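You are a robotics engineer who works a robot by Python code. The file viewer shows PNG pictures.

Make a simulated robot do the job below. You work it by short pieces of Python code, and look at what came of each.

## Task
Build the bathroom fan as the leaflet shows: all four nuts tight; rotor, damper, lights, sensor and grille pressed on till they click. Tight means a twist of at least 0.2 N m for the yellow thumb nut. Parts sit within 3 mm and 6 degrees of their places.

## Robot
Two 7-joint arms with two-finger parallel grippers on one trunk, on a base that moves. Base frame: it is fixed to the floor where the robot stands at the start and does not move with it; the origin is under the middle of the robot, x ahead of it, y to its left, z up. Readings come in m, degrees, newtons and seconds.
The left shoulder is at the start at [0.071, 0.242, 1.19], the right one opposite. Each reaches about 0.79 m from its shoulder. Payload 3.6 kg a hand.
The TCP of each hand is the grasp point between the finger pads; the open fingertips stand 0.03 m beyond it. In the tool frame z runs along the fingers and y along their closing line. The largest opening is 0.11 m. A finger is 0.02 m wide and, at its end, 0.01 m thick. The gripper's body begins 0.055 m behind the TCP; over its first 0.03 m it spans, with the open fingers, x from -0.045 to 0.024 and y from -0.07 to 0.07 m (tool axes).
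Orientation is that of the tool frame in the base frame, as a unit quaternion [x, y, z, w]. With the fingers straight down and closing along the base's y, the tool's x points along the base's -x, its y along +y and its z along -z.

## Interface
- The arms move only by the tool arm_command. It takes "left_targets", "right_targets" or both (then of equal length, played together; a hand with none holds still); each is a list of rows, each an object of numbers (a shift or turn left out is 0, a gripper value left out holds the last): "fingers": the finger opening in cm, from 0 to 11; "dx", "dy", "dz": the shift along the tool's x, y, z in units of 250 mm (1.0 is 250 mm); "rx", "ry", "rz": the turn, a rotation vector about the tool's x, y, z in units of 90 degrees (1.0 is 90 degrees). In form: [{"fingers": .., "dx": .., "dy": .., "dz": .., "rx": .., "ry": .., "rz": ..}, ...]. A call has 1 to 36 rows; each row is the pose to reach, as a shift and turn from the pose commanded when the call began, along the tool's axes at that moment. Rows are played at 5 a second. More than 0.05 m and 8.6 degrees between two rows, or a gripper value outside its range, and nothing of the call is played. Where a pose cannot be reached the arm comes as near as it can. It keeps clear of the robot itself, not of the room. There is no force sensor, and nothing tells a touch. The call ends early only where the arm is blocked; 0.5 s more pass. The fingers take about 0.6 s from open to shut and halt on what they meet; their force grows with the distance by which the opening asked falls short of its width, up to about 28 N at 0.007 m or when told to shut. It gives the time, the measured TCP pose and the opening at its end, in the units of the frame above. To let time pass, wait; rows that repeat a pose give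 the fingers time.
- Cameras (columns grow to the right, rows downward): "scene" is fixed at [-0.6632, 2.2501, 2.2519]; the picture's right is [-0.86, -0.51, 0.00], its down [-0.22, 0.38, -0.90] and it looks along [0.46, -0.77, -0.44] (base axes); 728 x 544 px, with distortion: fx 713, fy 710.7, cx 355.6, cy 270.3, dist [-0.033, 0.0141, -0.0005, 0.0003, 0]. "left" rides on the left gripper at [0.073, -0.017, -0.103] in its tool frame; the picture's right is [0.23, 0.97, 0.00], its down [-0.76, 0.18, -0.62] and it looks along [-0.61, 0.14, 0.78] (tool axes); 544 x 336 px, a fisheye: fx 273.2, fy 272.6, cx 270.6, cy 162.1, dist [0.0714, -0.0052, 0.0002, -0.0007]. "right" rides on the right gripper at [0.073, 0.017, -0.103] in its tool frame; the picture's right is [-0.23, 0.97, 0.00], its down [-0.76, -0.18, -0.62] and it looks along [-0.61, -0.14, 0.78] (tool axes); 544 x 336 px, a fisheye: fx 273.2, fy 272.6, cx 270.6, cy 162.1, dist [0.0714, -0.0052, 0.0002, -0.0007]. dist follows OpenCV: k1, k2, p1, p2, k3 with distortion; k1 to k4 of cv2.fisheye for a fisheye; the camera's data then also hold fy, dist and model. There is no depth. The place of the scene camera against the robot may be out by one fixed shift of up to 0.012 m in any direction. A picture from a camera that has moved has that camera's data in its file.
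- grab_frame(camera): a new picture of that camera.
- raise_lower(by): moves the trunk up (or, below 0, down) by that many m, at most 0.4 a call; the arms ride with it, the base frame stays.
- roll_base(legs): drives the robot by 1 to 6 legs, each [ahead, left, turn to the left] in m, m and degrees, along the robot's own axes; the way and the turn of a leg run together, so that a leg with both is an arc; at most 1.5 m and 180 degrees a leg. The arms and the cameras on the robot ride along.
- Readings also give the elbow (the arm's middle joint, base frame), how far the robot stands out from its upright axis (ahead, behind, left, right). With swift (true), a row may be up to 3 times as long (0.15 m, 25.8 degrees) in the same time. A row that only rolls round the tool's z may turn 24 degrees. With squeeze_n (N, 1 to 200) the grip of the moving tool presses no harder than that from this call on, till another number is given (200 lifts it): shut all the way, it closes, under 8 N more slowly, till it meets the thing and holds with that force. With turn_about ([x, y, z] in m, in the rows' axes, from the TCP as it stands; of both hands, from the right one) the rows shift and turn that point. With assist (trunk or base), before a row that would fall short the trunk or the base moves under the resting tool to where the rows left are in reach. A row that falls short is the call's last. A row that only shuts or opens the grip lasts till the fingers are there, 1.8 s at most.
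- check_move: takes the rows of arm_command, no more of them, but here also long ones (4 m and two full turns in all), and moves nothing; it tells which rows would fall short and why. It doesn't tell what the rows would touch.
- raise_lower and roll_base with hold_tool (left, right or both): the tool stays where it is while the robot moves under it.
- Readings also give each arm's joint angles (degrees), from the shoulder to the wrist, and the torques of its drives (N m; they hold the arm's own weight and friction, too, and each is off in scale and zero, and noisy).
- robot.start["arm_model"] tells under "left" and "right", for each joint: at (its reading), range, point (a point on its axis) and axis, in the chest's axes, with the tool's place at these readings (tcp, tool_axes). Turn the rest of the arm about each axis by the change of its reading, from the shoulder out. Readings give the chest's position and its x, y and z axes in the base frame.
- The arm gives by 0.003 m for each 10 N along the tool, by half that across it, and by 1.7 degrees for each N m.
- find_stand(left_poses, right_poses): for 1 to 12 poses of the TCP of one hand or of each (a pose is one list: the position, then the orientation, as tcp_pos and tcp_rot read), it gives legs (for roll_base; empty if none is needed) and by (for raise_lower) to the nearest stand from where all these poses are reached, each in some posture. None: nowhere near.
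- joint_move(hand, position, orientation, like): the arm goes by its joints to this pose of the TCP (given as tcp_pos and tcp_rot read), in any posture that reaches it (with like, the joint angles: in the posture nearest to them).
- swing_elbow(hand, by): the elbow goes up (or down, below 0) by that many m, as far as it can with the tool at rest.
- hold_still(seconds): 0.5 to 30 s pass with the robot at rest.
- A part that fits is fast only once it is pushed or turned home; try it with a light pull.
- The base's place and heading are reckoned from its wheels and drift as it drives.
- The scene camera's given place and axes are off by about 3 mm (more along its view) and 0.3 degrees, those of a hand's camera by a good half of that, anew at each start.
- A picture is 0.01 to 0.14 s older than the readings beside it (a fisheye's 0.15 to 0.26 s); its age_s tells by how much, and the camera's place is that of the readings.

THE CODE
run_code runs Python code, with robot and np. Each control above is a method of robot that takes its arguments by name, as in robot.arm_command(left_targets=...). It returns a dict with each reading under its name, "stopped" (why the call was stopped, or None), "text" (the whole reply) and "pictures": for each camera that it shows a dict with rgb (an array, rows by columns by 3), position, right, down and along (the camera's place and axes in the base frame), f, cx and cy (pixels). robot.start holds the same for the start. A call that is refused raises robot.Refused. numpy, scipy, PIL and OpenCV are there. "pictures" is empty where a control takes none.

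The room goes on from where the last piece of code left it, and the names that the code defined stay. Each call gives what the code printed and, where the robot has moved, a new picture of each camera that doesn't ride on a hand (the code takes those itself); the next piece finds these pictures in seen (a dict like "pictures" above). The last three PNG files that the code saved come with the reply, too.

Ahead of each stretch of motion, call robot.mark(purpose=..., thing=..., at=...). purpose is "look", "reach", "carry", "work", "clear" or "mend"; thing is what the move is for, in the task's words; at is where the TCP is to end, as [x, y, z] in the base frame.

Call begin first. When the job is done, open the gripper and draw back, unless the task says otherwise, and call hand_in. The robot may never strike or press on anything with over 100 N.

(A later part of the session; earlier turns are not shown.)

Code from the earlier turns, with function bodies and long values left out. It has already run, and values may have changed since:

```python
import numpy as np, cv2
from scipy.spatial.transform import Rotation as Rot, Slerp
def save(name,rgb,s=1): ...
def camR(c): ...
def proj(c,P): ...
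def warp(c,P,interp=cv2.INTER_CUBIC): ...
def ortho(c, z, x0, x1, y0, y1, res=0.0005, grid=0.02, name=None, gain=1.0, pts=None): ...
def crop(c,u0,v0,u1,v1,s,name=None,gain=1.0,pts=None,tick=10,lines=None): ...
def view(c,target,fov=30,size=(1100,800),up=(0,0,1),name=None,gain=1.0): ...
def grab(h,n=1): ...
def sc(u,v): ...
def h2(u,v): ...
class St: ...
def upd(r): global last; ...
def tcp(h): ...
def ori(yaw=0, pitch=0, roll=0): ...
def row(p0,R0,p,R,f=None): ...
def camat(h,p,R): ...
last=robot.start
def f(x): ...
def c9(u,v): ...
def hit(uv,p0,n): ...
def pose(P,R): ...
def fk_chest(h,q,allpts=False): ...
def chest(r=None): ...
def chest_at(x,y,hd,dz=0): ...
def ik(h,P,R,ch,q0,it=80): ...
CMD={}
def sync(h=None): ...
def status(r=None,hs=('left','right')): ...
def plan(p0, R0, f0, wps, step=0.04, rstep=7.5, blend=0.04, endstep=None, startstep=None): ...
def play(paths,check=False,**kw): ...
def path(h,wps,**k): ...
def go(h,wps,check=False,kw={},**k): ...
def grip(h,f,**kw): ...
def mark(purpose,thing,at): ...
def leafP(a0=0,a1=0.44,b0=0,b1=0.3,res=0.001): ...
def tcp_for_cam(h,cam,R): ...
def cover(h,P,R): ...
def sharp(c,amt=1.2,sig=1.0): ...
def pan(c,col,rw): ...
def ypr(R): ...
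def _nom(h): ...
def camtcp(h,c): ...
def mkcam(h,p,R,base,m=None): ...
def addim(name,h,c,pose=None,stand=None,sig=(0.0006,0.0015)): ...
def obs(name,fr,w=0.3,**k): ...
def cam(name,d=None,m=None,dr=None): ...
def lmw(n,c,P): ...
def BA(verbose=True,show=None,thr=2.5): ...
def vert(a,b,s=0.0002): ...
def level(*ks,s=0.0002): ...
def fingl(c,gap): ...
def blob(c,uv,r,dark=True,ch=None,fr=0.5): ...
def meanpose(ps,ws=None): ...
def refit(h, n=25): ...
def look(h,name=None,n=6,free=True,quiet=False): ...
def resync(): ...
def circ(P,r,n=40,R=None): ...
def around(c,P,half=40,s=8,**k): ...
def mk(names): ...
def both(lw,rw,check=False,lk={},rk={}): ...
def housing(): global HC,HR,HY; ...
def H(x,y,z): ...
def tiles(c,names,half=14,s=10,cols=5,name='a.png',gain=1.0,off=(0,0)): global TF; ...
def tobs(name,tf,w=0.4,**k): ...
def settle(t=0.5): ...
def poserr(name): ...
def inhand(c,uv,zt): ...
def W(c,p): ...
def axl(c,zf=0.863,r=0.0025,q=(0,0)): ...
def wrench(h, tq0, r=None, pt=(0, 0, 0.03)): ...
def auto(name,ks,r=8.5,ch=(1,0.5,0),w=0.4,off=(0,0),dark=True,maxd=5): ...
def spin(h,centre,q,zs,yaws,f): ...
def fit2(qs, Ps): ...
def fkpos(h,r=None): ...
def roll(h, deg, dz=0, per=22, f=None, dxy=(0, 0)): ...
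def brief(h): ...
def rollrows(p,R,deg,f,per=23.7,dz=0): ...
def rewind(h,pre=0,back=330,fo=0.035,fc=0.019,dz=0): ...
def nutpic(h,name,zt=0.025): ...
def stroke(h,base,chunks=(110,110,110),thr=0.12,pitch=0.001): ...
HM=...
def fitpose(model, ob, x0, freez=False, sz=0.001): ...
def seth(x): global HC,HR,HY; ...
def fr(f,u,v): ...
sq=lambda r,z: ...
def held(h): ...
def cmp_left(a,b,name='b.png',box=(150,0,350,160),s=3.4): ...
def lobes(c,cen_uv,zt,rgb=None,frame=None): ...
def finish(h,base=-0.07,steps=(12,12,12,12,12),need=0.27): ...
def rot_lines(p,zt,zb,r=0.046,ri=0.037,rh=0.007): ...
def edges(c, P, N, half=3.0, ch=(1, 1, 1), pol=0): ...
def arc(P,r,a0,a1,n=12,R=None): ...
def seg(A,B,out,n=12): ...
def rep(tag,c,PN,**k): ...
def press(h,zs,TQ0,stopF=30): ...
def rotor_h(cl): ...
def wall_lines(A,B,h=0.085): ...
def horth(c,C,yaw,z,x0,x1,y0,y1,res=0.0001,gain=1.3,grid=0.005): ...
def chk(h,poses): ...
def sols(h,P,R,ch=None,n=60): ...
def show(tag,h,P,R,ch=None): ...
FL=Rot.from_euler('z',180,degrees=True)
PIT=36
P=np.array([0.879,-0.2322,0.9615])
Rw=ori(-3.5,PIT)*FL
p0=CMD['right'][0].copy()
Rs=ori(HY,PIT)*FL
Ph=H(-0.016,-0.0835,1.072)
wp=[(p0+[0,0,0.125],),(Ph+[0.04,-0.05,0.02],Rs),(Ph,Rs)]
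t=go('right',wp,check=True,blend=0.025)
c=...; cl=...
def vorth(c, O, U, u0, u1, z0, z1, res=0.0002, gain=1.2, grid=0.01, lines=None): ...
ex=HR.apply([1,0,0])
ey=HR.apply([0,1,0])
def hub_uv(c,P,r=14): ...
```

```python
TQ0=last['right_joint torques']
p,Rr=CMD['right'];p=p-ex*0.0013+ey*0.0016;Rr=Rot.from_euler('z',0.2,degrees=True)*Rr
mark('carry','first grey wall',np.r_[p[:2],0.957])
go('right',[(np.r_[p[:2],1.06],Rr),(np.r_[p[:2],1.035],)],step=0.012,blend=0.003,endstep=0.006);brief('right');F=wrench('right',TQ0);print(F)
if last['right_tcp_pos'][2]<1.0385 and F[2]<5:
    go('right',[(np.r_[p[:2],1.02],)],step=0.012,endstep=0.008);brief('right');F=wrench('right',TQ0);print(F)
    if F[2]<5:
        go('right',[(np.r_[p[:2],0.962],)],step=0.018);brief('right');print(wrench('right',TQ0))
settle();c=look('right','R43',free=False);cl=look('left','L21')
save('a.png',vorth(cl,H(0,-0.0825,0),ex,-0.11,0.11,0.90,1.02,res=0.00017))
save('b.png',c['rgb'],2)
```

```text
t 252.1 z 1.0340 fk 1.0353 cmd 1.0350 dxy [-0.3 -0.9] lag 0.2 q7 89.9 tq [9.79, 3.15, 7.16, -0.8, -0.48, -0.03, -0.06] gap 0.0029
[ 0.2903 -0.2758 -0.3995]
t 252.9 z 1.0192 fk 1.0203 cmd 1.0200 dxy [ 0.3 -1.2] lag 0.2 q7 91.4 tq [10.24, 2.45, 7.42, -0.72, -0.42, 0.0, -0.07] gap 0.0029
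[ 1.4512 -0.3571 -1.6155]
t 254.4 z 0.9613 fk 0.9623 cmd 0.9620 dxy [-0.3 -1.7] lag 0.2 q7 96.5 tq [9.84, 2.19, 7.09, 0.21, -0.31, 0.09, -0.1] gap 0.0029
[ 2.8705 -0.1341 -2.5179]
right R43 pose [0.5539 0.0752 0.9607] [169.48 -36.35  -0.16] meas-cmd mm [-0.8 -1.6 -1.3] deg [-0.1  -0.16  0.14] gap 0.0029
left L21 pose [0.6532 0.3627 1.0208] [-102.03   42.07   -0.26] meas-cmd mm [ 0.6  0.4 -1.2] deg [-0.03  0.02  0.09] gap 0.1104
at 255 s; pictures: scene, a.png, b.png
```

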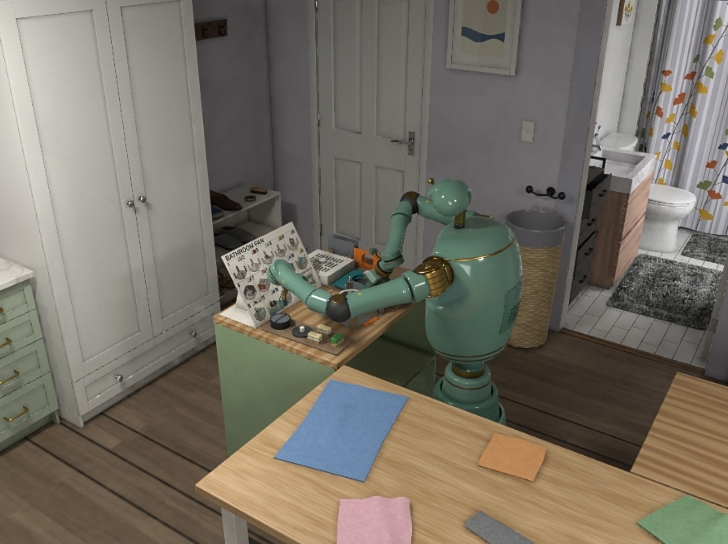

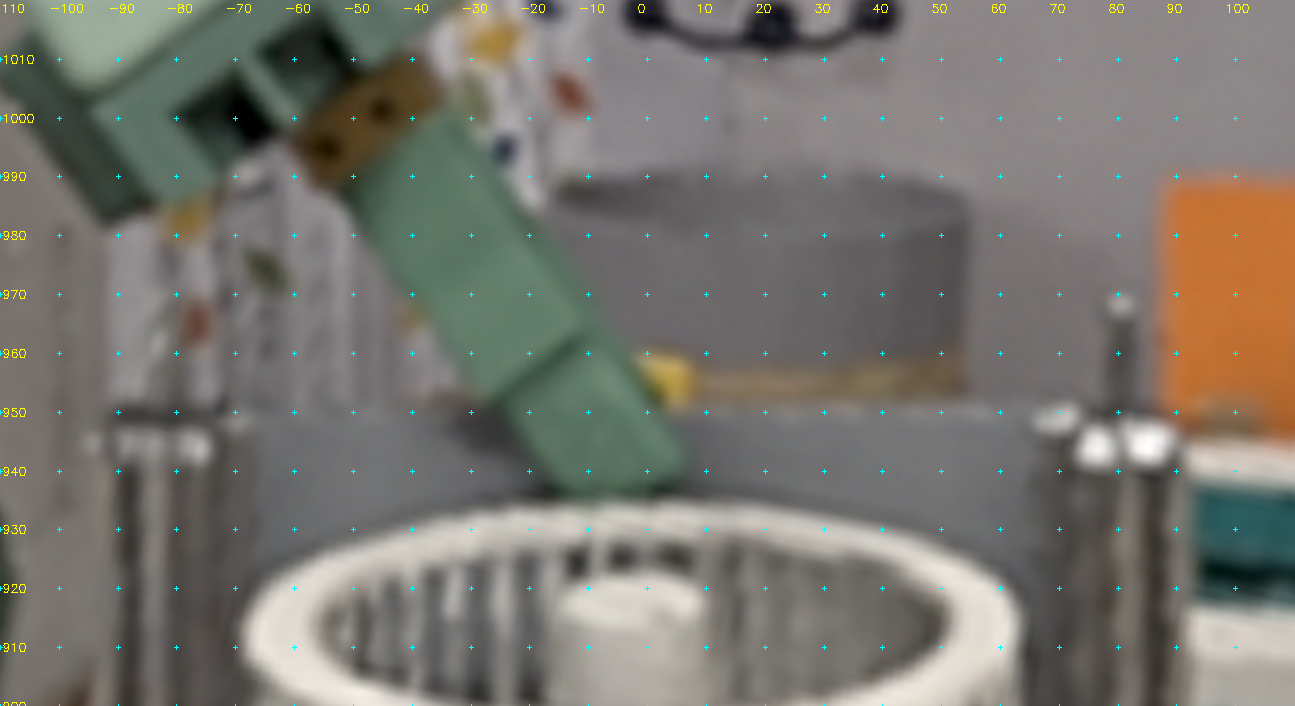

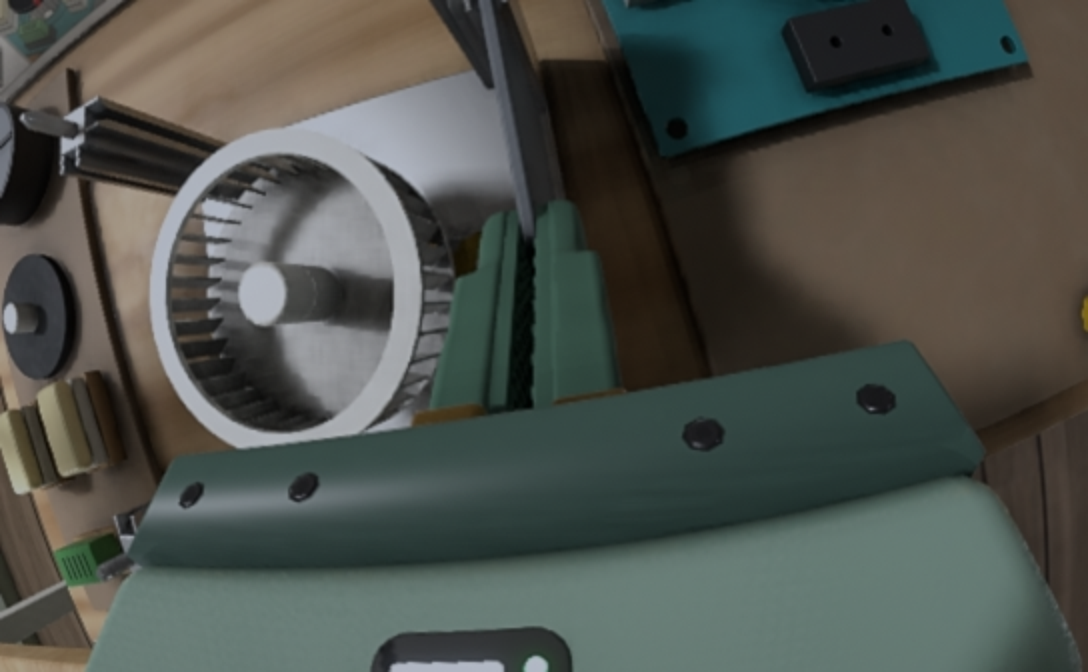

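```python
TQ0=last['right_joint torques']
press('right',[0.9575],TQ0)
p0=CMD['right'][0].copy()
mark('clear','first grey wall',p0+[0,0,0.06])
grip('right',0.018)
Rw=ori(-3.5,PIT)*FL;Ph=np.array([0.879,-0.2668,0.997])
wp=[(p0+[-0.005,0,0.07],),(Ph+[-0.03,0.02,0.035],Rw,0.024),(Ph,Rw)]
t=go('right',wp,check=True)
if 'every row' in t:
    mark('reach','second grey wall',Ph)
    go('right',wp);settle();status(hs=['right'])
    c=look('right','R44');cl=look('left','L22')
    save('a.png',vorth(cl,H(0,-0.0825,0),ex,-0.11,0.11,0.90,1.0,res=0.00017))
    ortho(c,0.952,0.84,1.0,-0.35,-0.19,res=0.0002,grid=0.01,name='c.png',gain=1.3)
```

```text
cmd 0.9575 z 0.9598 fk 0.9604 F [-0.2 -0.2  5.8] gap 0.0029
every row is in reach
t 260.4 stopped: None
right [ 0.8788 -0.2685  0.9968] yaw/pitch/roll [176.62 -35.89   0.01] gap 0.0239 q [97.7, 26.2, -101.7, 33.2, -102.9, 56.0, -1.4] tq [14.66, 0.64, 4.77, -0.61, -0.06, -0.3, -0.07] elbow [0.4791, -0.2662, 1.1834]
right R44 pose [ 0.8783 -0.2674  0.9971] [176.52 -35.87   0.04] meas-cmd mm [-0.8 -0.7  0.2] deg [0.08 0.17 0.11] gap 0.0239
left L22 pose [0.6533 0.3627 1.0208] [-102.03   42.06   -0.26] meas-cmd mm [ 0.6  0.2 -1.1] deg [-0.03  0.02  0.08] gap 0.1104
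at 260 s; pictures: scene, a.png, c.png
```

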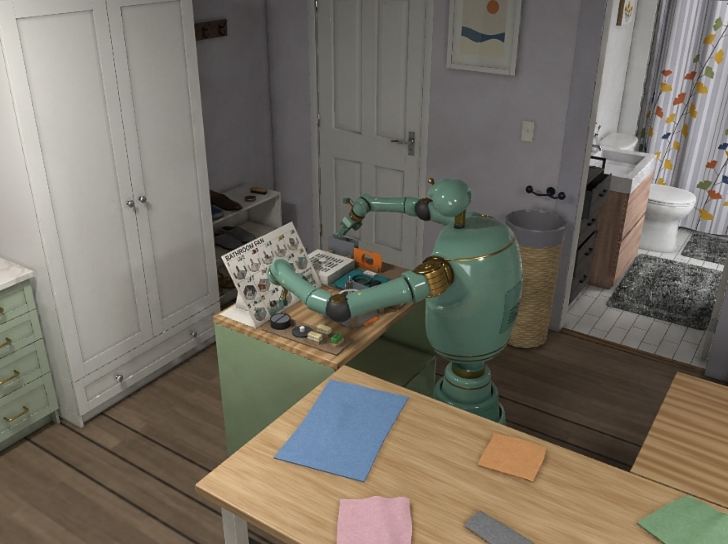

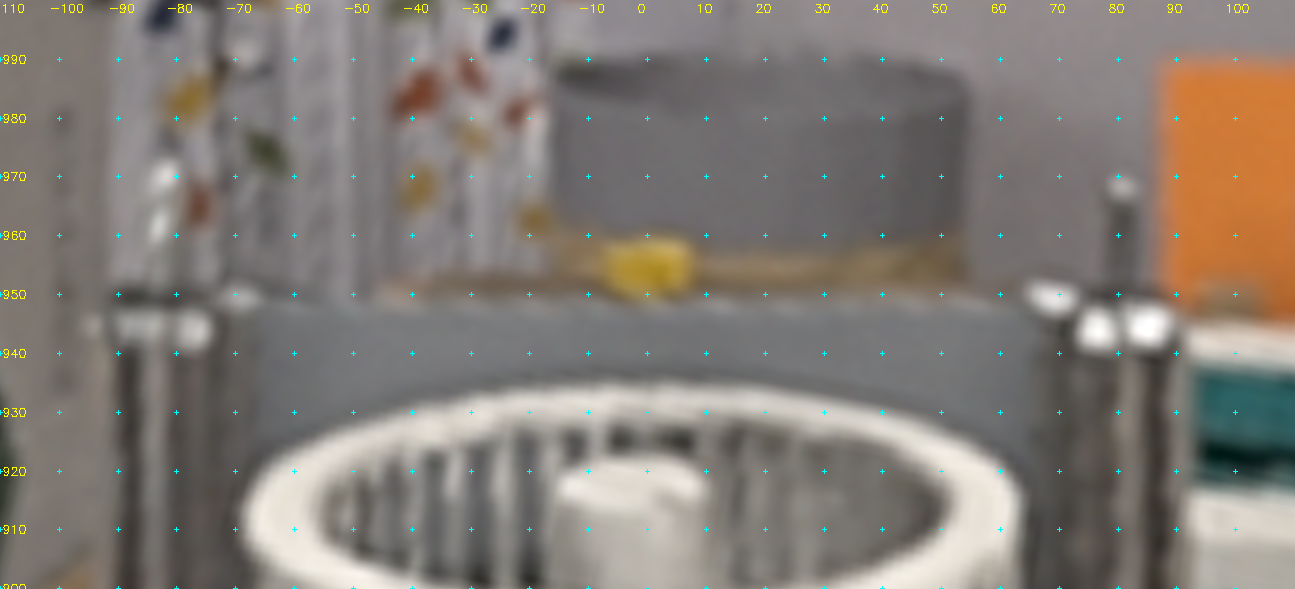

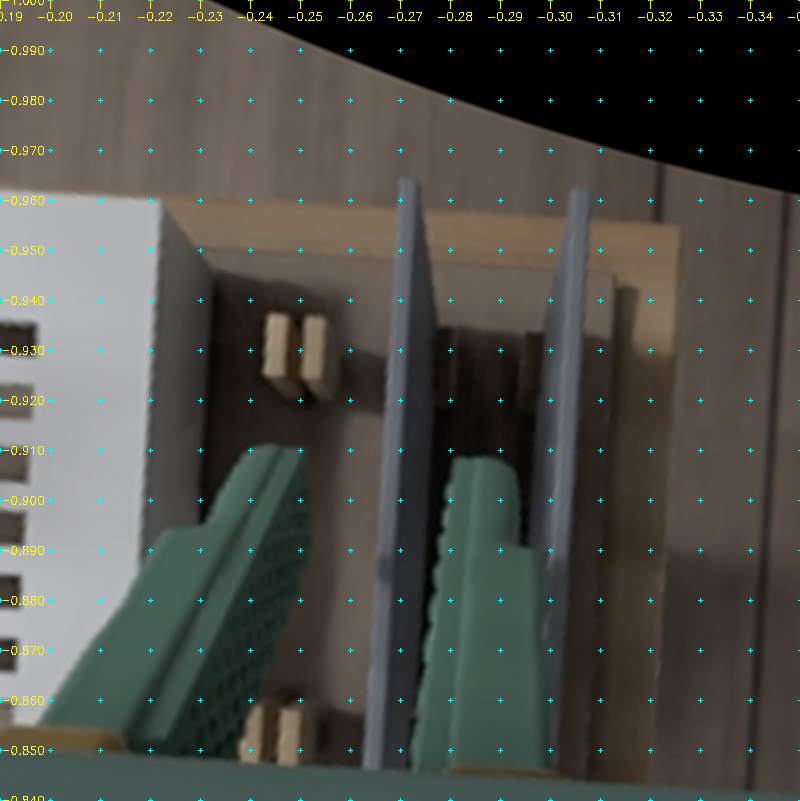

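```python
P=np.array([0.8778,-0.2662,0.9615])
mark('reach','second grey wall',P)
go('right',[(P+[0,0,0.022],Rw),(P,Rw,0.02)],step=0.02,blend=0.008)
grip('right',0.0);brief('right')
seth([0.5877,0.1553,-10.8]);ex=HR.apply([1,0,0]);ey=HR.apply([0,1,0])
p0=CMD['right'][0].copy();Rs=ori(HY+90,PIT)*FL
Ph=H(0.0835,-0.017,1.072)
wp=[(p0+[0,0,0.125],),(Ph+[0.03,-0.06,0.02],Rs),(Ph,Rs)]
t=go('right',wp,check=True,blend=0.025)
if 'every row' in t and 0.002<last['right_finger_gap']<0.004:
    mark('carry','second grey wall',Ph)
    go('right',wp,blend=0.025,endstep=0.005);settle();status(hs=['right'])
    c=look('right','R45');cl=look('left','L23')
    save('a.png',c['rgb'],2)
    save('b.png',crop(sharp(cl),240,90,370,215,8,gain=1.2,tick=20,pts=[H(*v) for v in HM.values()]))
    save('c.png',horth(c,HC,HY,0.949,0.05,0.115,0.045,0.11,res=0.0001))
    print(HR.inv().apply(c['tp']-HC))
```

```text
t 263.0 z 0.9630 fk 0.9644 cmd 0.9615 dxy [ 1.2 -1.9] lag 0.1 q7 -1.2 tq [14.89, 1.8, 4.26, -1.0, -0.24, -0.39, -0.14] gap 0.0032
every row is in reach
t 267.6 stopped: None
right [0.6686 0.1218 1.0723] yaw/pitch/roll [-100.87  -35.91    0.11] gap 0.0032 q [105.1, 19.3, -93.6, 81.9, -89.2, 65.1, -38.0] tq [13.05, 1.29, 8.89, -0.31, 0.16, -0.27, -0.1] elbow [0.4876, -0.2305, 1.2244]
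right R45 pose [0.6676 0.1224 1.0724] [-100.85  -35.97    0.08] meas-cmd mm [ 1.2 -0.8  0.3] deg [-0.06  0.08  0.03] gap 0.0032
left L23 pose [0.6533 0.3627 1.0208] [-102.02   42.07   -0.26] meas-cmd mm [ 0.5  0.2 -1.1] deg [-0.02  0.02  0.08] gap 0.1104
[ 0.0846 -0.0174  1.0724]
at 268 s; pictures: scene, a.png, b.png, c.png
```

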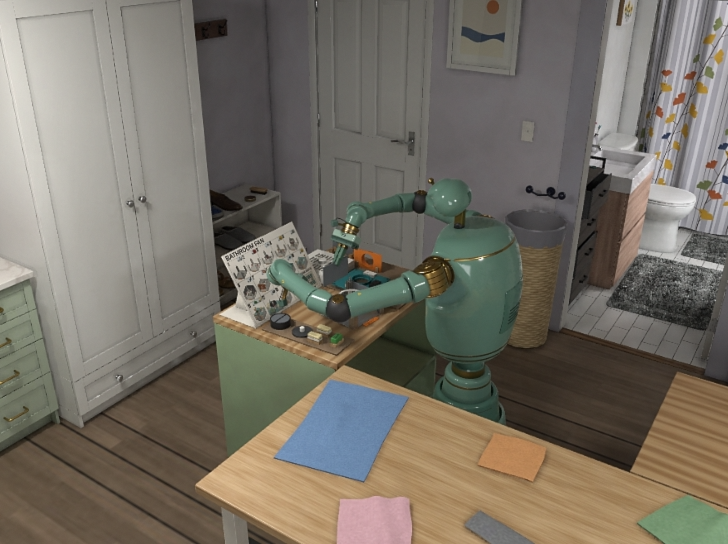

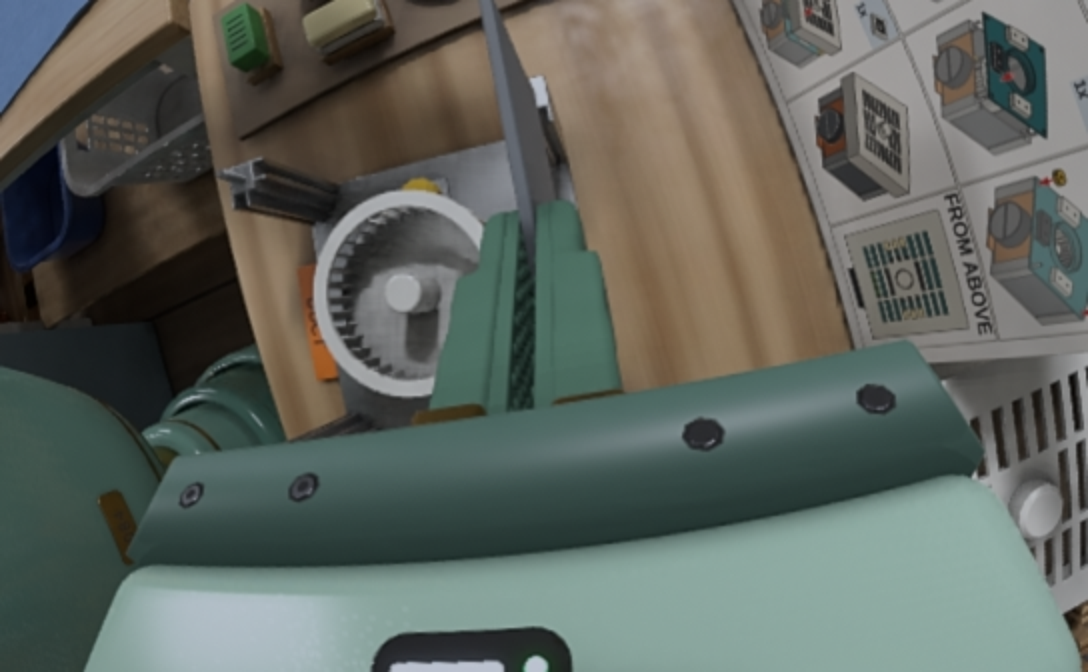

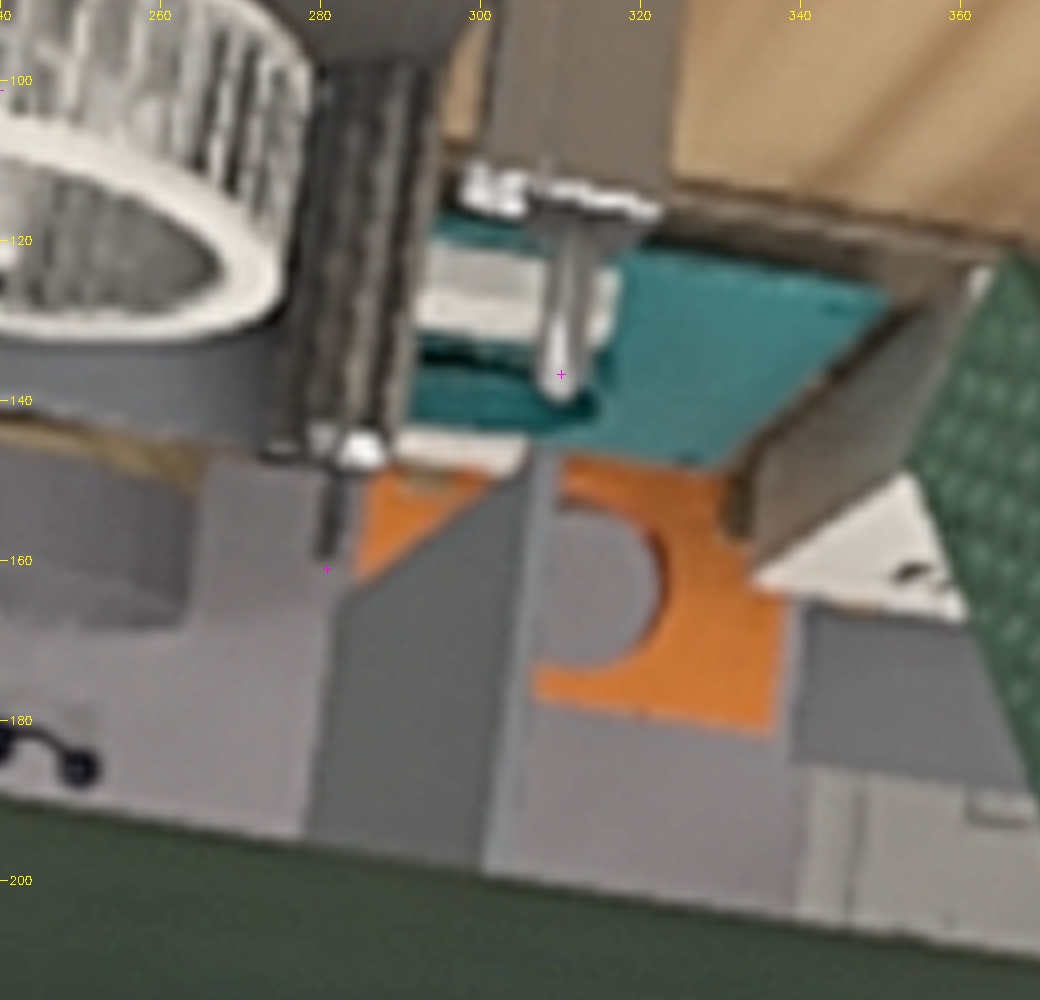

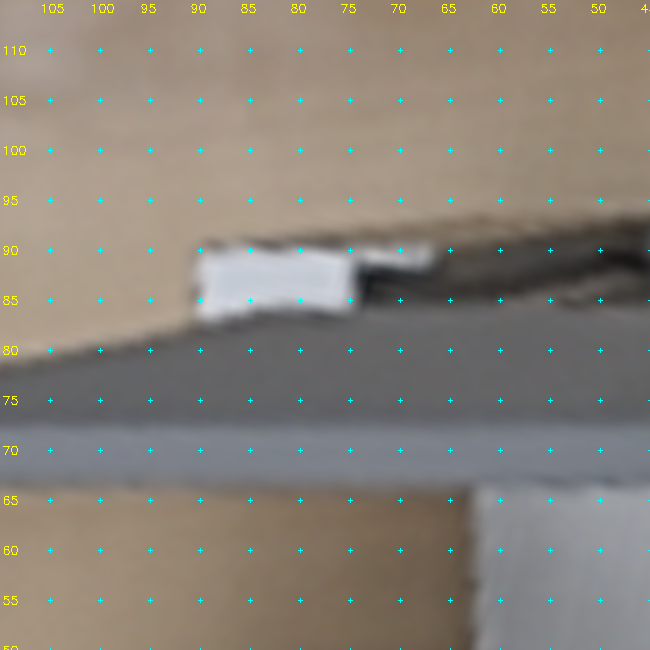

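```python
def slide_wall(p,Rr,zs=(1.036,1.021,0.9615,0.9575),thing='grey wall'):
    TQ0=last['right_joint torques']
    mark('carry',thing,np.r_[p[:2],zs[3]])
    go('right',[(np.r_[p[:2],CMD['right'][0][2]-0.01],Rr),(np.r_[p[:2],zs[0]],)],step=0.012,blend=0.003,endstep=0.006);brief('right');F=wrench('right',TQ0);print(F)
    if not(last['right_tcp_pos'][2]<zs[0]+0.0035 and F[2]<5): return False
    go('right',[(np.r_[p[:2],zs[1]],)],step=0.012,endstep=0.008);brief('right');F=wrench('right',TQ0);print(F)
    if F[2]>5: return False
    go('right',[(np.r_[p[:2],zs[3]],)],step=0.018);brief('right');print(wrench('right',TQ0));return True
p,Rr=CMD['right'];ok=slide_wall(p+ey*0.0008,Rr,zs=(1.036,1.021,0.9615,0.9585),thing='second grey wall')
settle();c=look('right','R46',free=False);cl=look('left','L24')
save('a.png',crop(sharp(cl),170,60,370,215,6,gain=1.2,tick=20,lines=[[H(0.0835,-0.071,0.949),H(0.0835,0.071,0.949)]]))
```

```text
t 268.8 z 1.0363 fk 1.0371 cmd 1.0360 dxy [-0.3 -1.1] lag 0.1 q7 -36.6 tq [12.73, 2.05, 8.35, -0.1, 0.11, 0.09, -0.1] gap 0.0032
[0.9256 2.0517 0.3547]
t 269.9 z 1.0201 fk 1.0214 cmd 1.0210 dxy [-0.2 -0.6] lag 0.0 q7 -36.9 tq [12.42, 1.59, 7.38, -0.32, -0.07, 0.05, -0.1] gap 0.0032
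[-0.1476  1.1655  2.4507]
t 271.1 z 0.9606 fk 0.9600 cmd 0.9585 dxy [-1.1 -0.7] lag 0.1 q7 -36.9 tq [10.75, 1.58, 5.68, 0.16, -0.04, 0.34, -0.09] gap 0.0032
[0.4959 0.3456 5.8548]
right R46 pose [0.6656 0.1233 0.9595] [-100.74  -36.19    0.05] meas-cmd mm [-1.6 -0.3  1. ] deg [ 0.19 -0.03  0.11] gap 0.0032
left L24 pose [0.6533 0.3627 1.0208] [-102.06   42.09   -0.23] meas-cmd mm [ 0.5  0.2 -0.9] deg [-0.05  0.08 -0.03] gap 0.1104
at 272 s; pictures: scene, a.png
```

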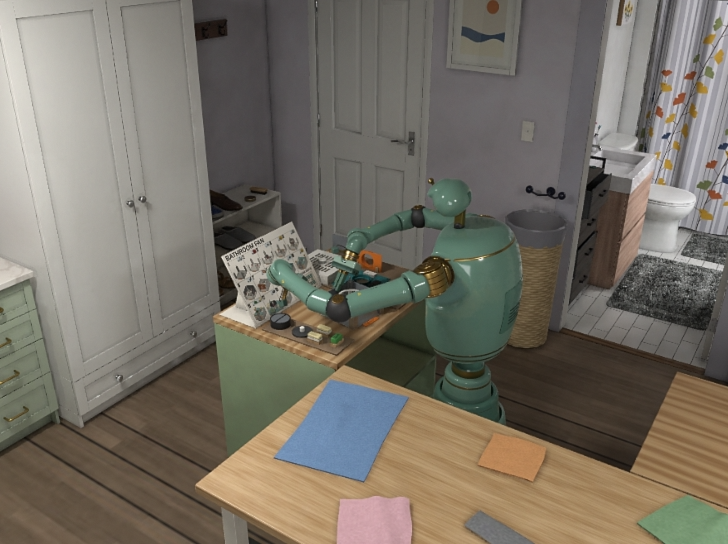

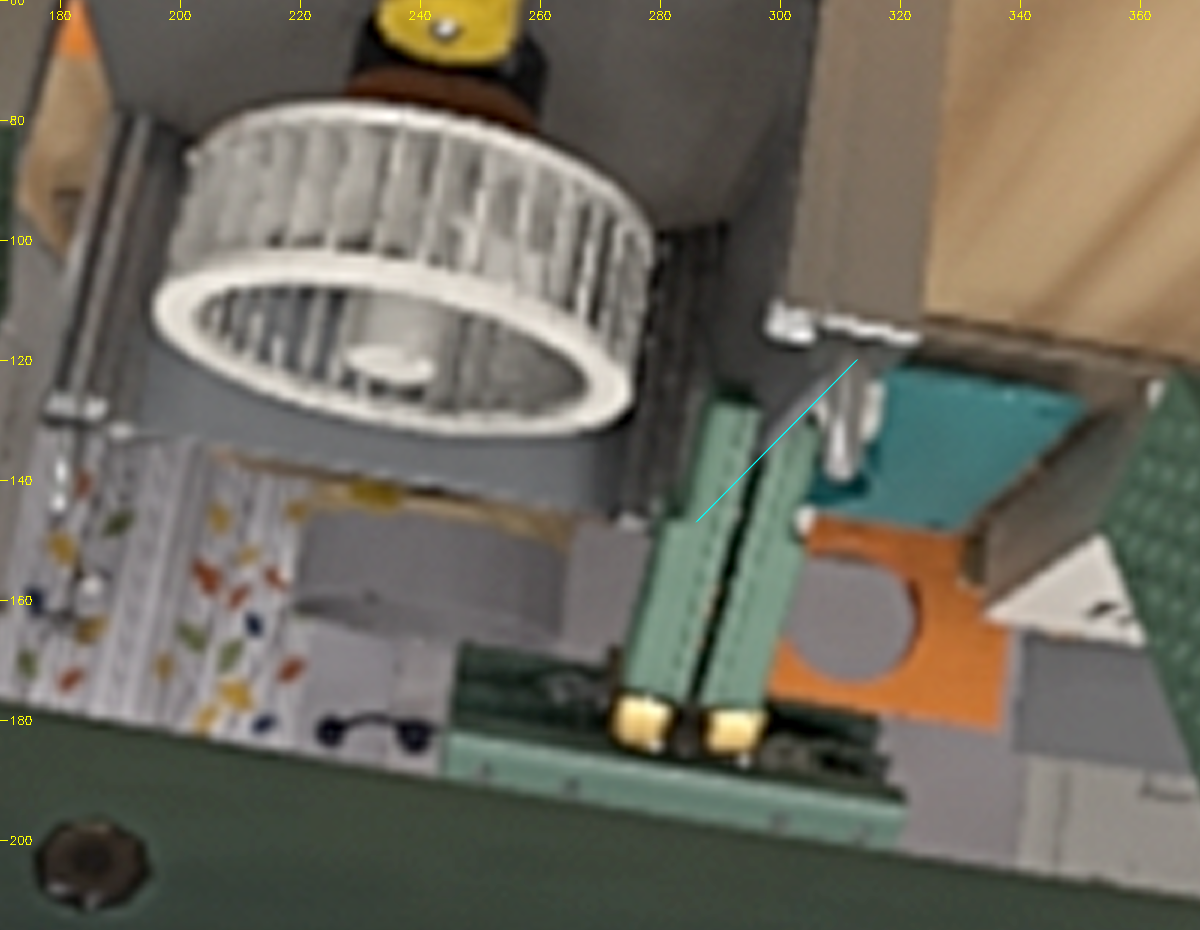

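```python
p0=CMD['right'][0].copy();P3=38
Rw=ori(-3.5,P3)*FL;Ph=np.array([0.874,-0.3003,0.997])
wp=[(p0+[0,-0.005,0.07],),(Ph+[-0.03,0.03,0.035],Rw,0.024),(Ph,Rw)]
chk('right',[(w[0],w[1] if len(w)>1 else CMD['right'][1]) for w in wp]+[(Ph-[0,0,0.036],Rw),(Ph+[0,0,0.09],Rw),(H(-0.018,0,1.1),ori(HY,P3)*FL),(H(-0.018,0.0835,1.07),ori(HY,P3)*FL),(H(-0.018,0.0835,0.957),ori(HY,P3)*FL)])
t=go('right',wp,check=True)
if 'every row' in t:
    mark('clear','second grey wall',p0+[0,0,0.06])
    grip('right',0.018)
    mark('reach','third grey wall',Ph)
    go('right',wp);settle();status(hs=['right'])
    c=look('right','R47')
    ortho(c,0.952,0.84,1.0,-0.38,-0.22,res=0.0002,grid=0.01,name='c.png',gain=1.3)
```

```text
every row is in reach
every row is in reach
t 276.5 stopped: None
right [ 0.873  -0.3005  0.997 ] yaw/pitch/roll [176.76 -38.18  -0.09] gap 0.0238 q [96.8, 31.3, -99.0, 37.0, -105.0, 53.2, -1.5] tq [14.47, 1.52, 5.05, -0.06, -0.08, -0.35, -0.09] elbow [0.4674, -0.2905, 1.1795]
right R47 pose [ 0.8736 -0.3003  0.9971] [176.63 -38.09  -0.09] meas-cmd mm [-0.6  0.   0.1] deg [-0.13 -0.13  0.13] gap 0.0238
at 277 s; pictures: scene, c.png
```

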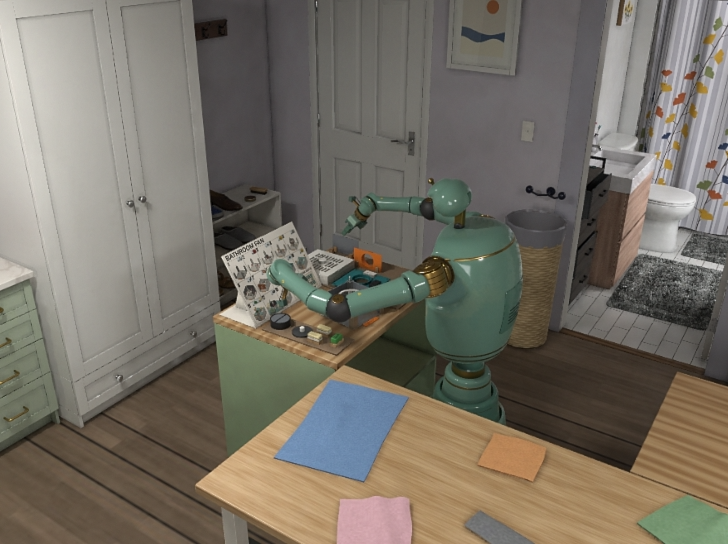

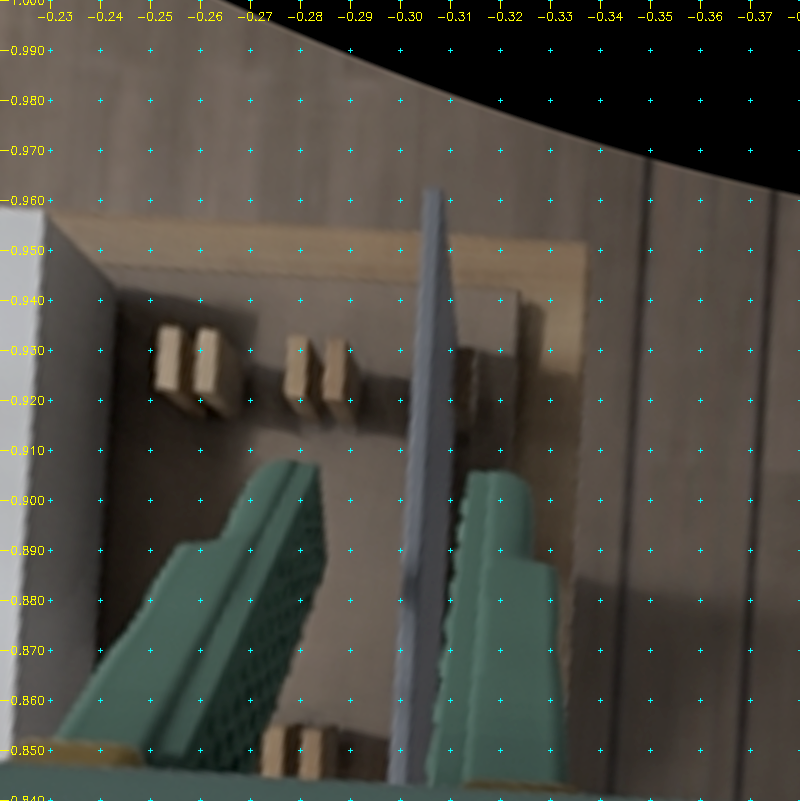

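```python
import inspect
status()
```

```text
t 276.5 stopped: None
left [0.654  0.3622 1.0199] yaw/pitch/roll [-102.14   41.99   -0.14] gap 0.1104 q [78.5, 49.3, -61.6, 72.0, 152.1, -112.2, -43.4] tq [15.41, 1.92, 6.07, 2.32, 0.67, 0.47, 0.09] elbow [0.4002, 0.5497, 1.1262]
right [ 0.873  -0.3005  0.997 ] yaw/pitch/roll [176.76 -38.18  -0.09] gap 0.0238 q [96.8, 31.3, -99.0, 37.0, -105.0, 53.2, -1.5] tq [14.47, 1.52, 5.05, -0.06, -0.08, -0.35, -0.09] elbow [0.4674, -0.2905, 1.1795]
at 277 s; pictures: none, as the robot has not moved
```

```python
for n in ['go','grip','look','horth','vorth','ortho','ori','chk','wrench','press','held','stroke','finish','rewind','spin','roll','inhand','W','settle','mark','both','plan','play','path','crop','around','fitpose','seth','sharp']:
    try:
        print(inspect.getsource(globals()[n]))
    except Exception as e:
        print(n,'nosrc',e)
c=look('right','R50')
save('a.png',c['rgb'],2)
```

```text
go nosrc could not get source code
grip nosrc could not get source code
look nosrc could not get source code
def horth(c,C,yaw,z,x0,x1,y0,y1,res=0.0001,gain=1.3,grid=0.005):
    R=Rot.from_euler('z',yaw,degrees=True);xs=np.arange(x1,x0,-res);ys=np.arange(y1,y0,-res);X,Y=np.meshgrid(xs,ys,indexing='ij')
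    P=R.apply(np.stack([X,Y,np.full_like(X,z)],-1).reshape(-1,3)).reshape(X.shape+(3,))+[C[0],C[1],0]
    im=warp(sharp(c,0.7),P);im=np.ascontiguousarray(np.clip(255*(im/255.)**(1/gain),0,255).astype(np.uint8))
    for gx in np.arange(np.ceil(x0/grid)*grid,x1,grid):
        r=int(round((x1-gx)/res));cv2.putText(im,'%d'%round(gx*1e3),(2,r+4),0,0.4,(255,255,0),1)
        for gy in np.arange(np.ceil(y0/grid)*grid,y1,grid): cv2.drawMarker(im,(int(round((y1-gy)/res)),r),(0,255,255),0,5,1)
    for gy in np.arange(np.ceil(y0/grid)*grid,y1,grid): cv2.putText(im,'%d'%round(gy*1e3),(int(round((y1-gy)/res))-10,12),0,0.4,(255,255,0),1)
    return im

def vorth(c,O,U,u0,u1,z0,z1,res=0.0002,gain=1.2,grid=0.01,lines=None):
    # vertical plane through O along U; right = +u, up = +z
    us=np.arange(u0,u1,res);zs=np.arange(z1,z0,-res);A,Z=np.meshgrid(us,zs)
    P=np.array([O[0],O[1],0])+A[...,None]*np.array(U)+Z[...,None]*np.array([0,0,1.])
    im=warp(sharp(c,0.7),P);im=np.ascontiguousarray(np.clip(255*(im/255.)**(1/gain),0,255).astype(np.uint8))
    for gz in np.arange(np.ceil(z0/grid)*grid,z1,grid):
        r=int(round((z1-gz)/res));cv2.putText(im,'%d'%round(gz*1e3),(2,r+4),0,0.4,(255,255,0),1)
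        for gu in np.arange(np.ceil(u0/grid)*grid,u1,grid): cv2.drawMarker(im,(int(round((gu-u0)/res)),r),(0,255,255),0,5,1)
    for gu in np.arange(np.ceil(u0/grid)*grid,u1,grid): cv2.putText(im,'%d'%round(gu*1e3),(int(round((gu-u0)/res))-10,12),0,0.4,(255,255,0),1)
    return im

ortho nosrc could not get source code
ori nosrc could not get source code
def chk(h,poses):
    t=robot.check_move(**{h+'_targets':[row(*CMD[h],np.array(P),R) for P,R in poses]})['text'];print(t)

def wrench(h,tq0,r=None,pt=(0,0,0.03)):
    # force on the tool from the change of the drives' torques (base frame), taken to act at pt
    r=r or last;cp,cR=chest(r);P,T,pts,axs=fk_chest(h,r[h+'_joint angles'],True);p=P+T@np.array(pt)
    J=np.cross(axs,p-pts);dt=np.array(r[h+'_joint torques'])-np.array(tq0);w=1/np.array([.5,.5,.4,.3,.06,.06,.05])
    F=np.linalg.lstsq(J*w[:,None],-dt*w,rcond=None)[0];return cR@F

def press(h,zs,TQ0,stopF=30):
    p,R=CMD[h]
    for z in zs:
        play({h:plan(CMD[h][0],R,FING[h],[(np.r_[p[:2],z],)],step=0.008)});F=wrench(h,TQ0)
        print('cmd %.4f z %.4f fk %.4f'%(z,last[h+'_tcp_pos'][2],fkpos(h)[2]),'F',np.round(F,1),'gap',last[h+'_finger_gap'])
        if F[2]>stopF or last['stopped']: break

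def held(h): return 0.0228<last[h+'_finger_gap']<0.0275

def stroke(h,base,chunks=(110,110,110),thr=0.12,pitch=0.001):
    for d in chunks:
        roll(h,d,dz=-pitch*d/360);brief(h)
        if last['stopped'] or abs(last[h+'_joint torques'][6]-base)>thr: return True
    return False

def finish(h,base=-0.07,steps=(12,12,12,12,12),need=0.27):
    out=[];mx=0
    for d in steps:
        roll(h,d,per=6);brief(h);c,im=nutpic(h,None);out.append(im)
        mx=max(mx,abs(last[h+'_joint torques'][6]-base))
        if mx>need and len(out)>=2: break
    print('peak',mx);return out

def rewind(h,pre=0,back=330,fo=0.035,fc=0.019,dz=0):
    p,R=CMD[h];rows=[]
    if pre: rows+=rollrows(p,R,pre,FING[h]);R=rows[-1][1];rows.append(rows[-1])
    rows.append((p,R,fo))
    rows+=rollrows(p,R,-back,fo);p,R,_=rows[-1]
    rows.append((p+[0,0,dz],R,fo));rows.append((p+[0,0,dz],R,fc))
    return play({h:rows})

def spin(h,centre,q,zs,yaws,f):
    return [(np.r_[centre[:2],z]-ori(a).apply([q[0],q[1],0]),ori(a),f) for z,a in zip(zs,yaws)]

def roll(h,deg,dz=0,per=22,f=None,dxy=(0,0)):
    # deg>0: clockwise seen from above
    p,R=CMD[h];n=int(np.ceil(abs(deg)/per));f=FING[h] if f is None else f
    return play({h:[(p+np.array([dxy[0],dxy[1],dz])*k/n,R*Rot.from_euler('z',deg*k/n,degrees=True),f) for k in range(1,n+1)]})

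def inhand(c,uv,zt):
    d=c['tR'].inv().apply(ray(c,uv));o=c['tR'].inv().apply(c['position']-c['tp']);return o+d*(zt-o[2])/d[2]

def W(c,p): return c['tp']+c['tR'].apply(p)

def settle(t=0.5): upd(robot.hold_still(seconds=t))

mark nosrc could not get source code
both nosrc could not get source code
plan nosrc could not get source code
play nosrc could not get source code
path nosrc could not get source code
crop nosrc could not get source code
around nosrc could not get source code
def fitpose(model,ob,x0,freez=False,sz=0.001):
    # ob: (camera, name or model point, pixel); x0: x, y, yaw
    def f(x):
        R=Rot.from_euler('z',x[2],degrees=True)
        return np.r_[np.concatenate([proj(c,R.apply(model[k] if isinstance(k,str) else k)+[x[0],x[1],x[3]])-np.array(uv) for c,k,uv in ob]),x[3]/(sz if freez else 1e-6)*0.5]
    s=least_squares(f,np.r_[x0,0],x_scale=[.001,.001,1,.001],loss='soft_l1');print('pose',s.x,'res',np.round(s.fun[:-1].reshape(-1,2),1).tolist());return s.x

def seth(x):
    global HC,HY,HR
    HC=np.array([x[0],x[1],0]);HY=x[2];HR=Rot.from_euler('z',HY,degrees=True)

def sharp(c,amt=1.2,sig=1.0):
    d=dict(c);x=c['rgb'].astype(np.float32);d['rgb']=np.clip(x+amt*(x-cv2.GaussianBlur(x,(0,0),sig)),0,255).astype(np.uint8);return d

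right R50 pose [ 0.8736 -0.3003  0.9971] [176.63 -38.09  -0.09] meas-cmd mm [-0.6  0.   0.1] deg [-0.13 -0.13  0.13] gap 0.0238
at 277 s; pictures: a.png
```

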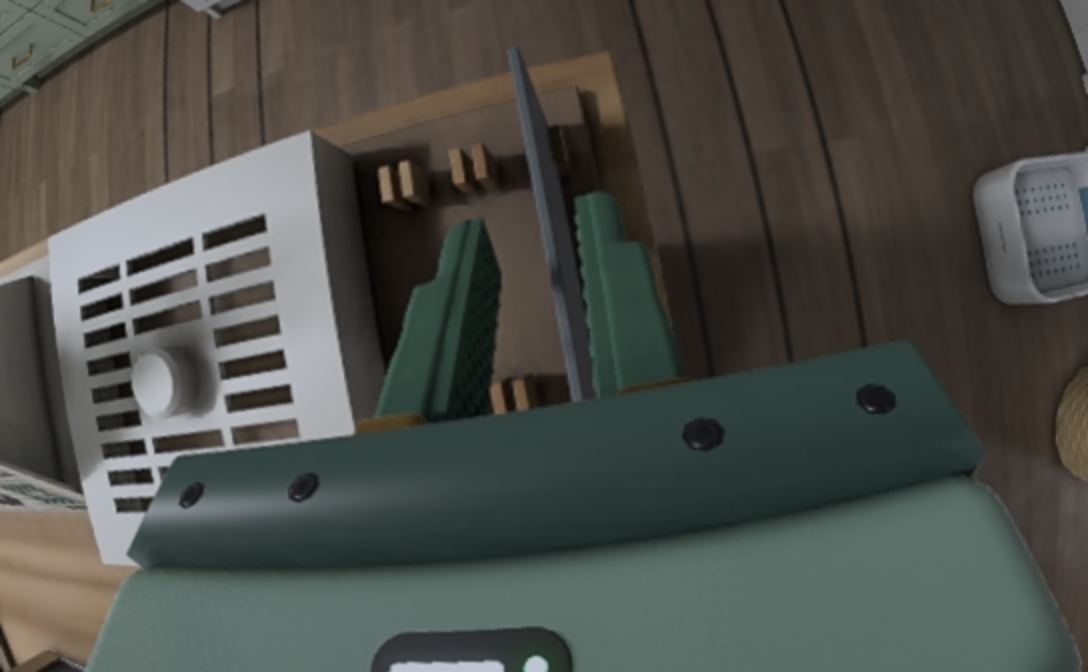

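```python
Rw=ori(-3.5,38)*FL
P=np.array([0.874,-0.301,0.9615])
mark('reach','grey wall',P)
go('right',[(P+[0,0,0.022],Rw),(P,Rw,0.02)],step=0.02,blend=0.008);brief('right')
grip('right',0.0);brief('right')
settle()
c=look('right','R51');save('a.png',c['rgb'],2)
```

```text
t 277.6 z 0.9625 fk 0.9628 cmd 0.9615 dxy [ 0.1 -1.3] lag 0.2 q7 -3.0 tq [14.84, 1.92, 4.51, -0.21, -0.1, -0.38, -0.03] gap 0.0202
t 278.2 z 0.9623 fk 0.9615 cmd 0.9615 dxy [ 0.6 -1.3] lag 0.2 q7 -3.5 tq [14.11, 1.41, 4.63, -0.39, -0.04, -0.28, -0.08] gap 0.0033
right R51 pose [ 0.8739 -0.3014  0.9616] [176.59 -38.05  -0.15] meas-cmd mm [-0.1 -0.6 -0. ] deg [-0.19 -0.07  0.01] gap 0.0033
at 279 s; pictures: scene, a.png
```

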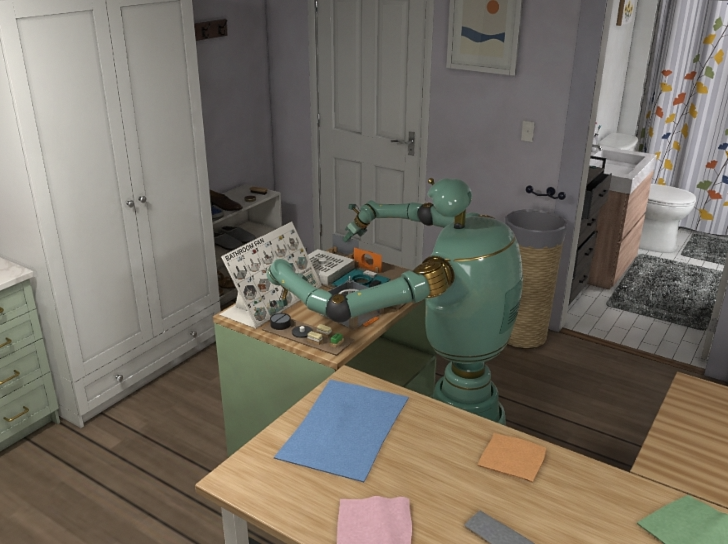

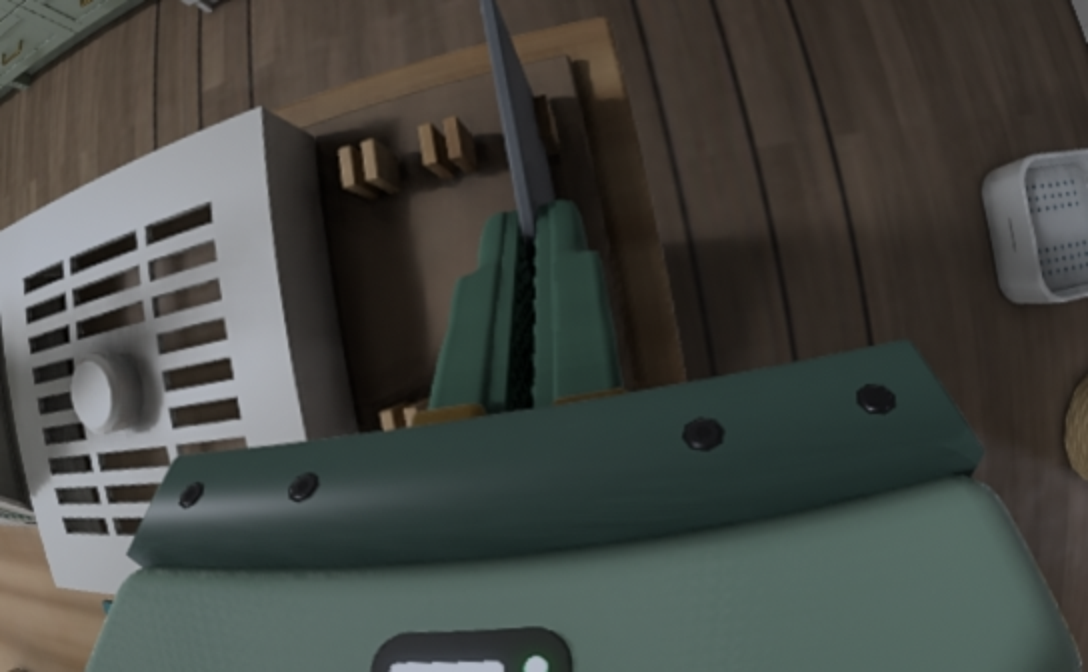

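```python
Rl=ori(HY,38)*FL
ph=H(-0.018,0.0835,1.074)
mark('carry','grey wall',ph)
wps=[(P+[0,0,0.06],Rw),(P+[-0.02,0.02,0.125],Rw),(H(-0.018,0.03,1.09),Rl),(ph,Rl)]
go('right',wps,step=0.035,blend=0.03,endstep=0.01);brief('right')
settle()
c=look('right','R52');cl=look('left','L52')
save('a.png',c['rgb'],2);save('b.png',cl['rgb'][::-1,::-1].copy(),2)
status()
```

```text
t 283.8 z 1.0751 fk 1.0766 cmd 1.0740 dxy [-0.8 -2.7] lag 0.3 q7 77.0 tq [9.79, 5.02, 7.06, -2.11, -0.52, -0.12, -0.11] gap 0.0032
right R52 pose [0.5853 0.2392 1.0748] [169.39 -38.01   0.07] meas-cmd mm [ 0.1 -2.   0.8] deg [ 0.03 -0.06  0.35] gap 0.0032
left L52 pose [0.6533 0.3625 1.0208] [-102.06   42.04   -0.18] meas-cmd mm [ 0.5 -0.3 -0.8] deg [ 0.06  0.12 -0.1 ] gap 0.1104
t 284.3 stopped: None
left [0.654  0.3624 1.0199] yaw/pitch/roll [-102.14   41.99   -0.14] gap 0.1104 q [78.3, 49.2, -61.6, 71.7, 152.0, -112.1, -43.6] tq [15.63, 2.27, 6.13, 2.18, 0.7, 0.48, 0.09] elbow [0.3957, 0.5493, 1.1297]
right [0.5852 0.2379 1.0758] yaw/pitch/roll [169.52 -38.1    0.1 ] gap 0.0032 q [119.5, -19.7, -103.9, 77.9, -134.5, 103.1, 76.9] tq [10.06, 6.31, 6.79, -1.65, -0.49, -0.07, -0.08] elbow [0.4509, -0.0236, 1.2884]
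at 284 s; pictures: scene, a.png, b.png
```

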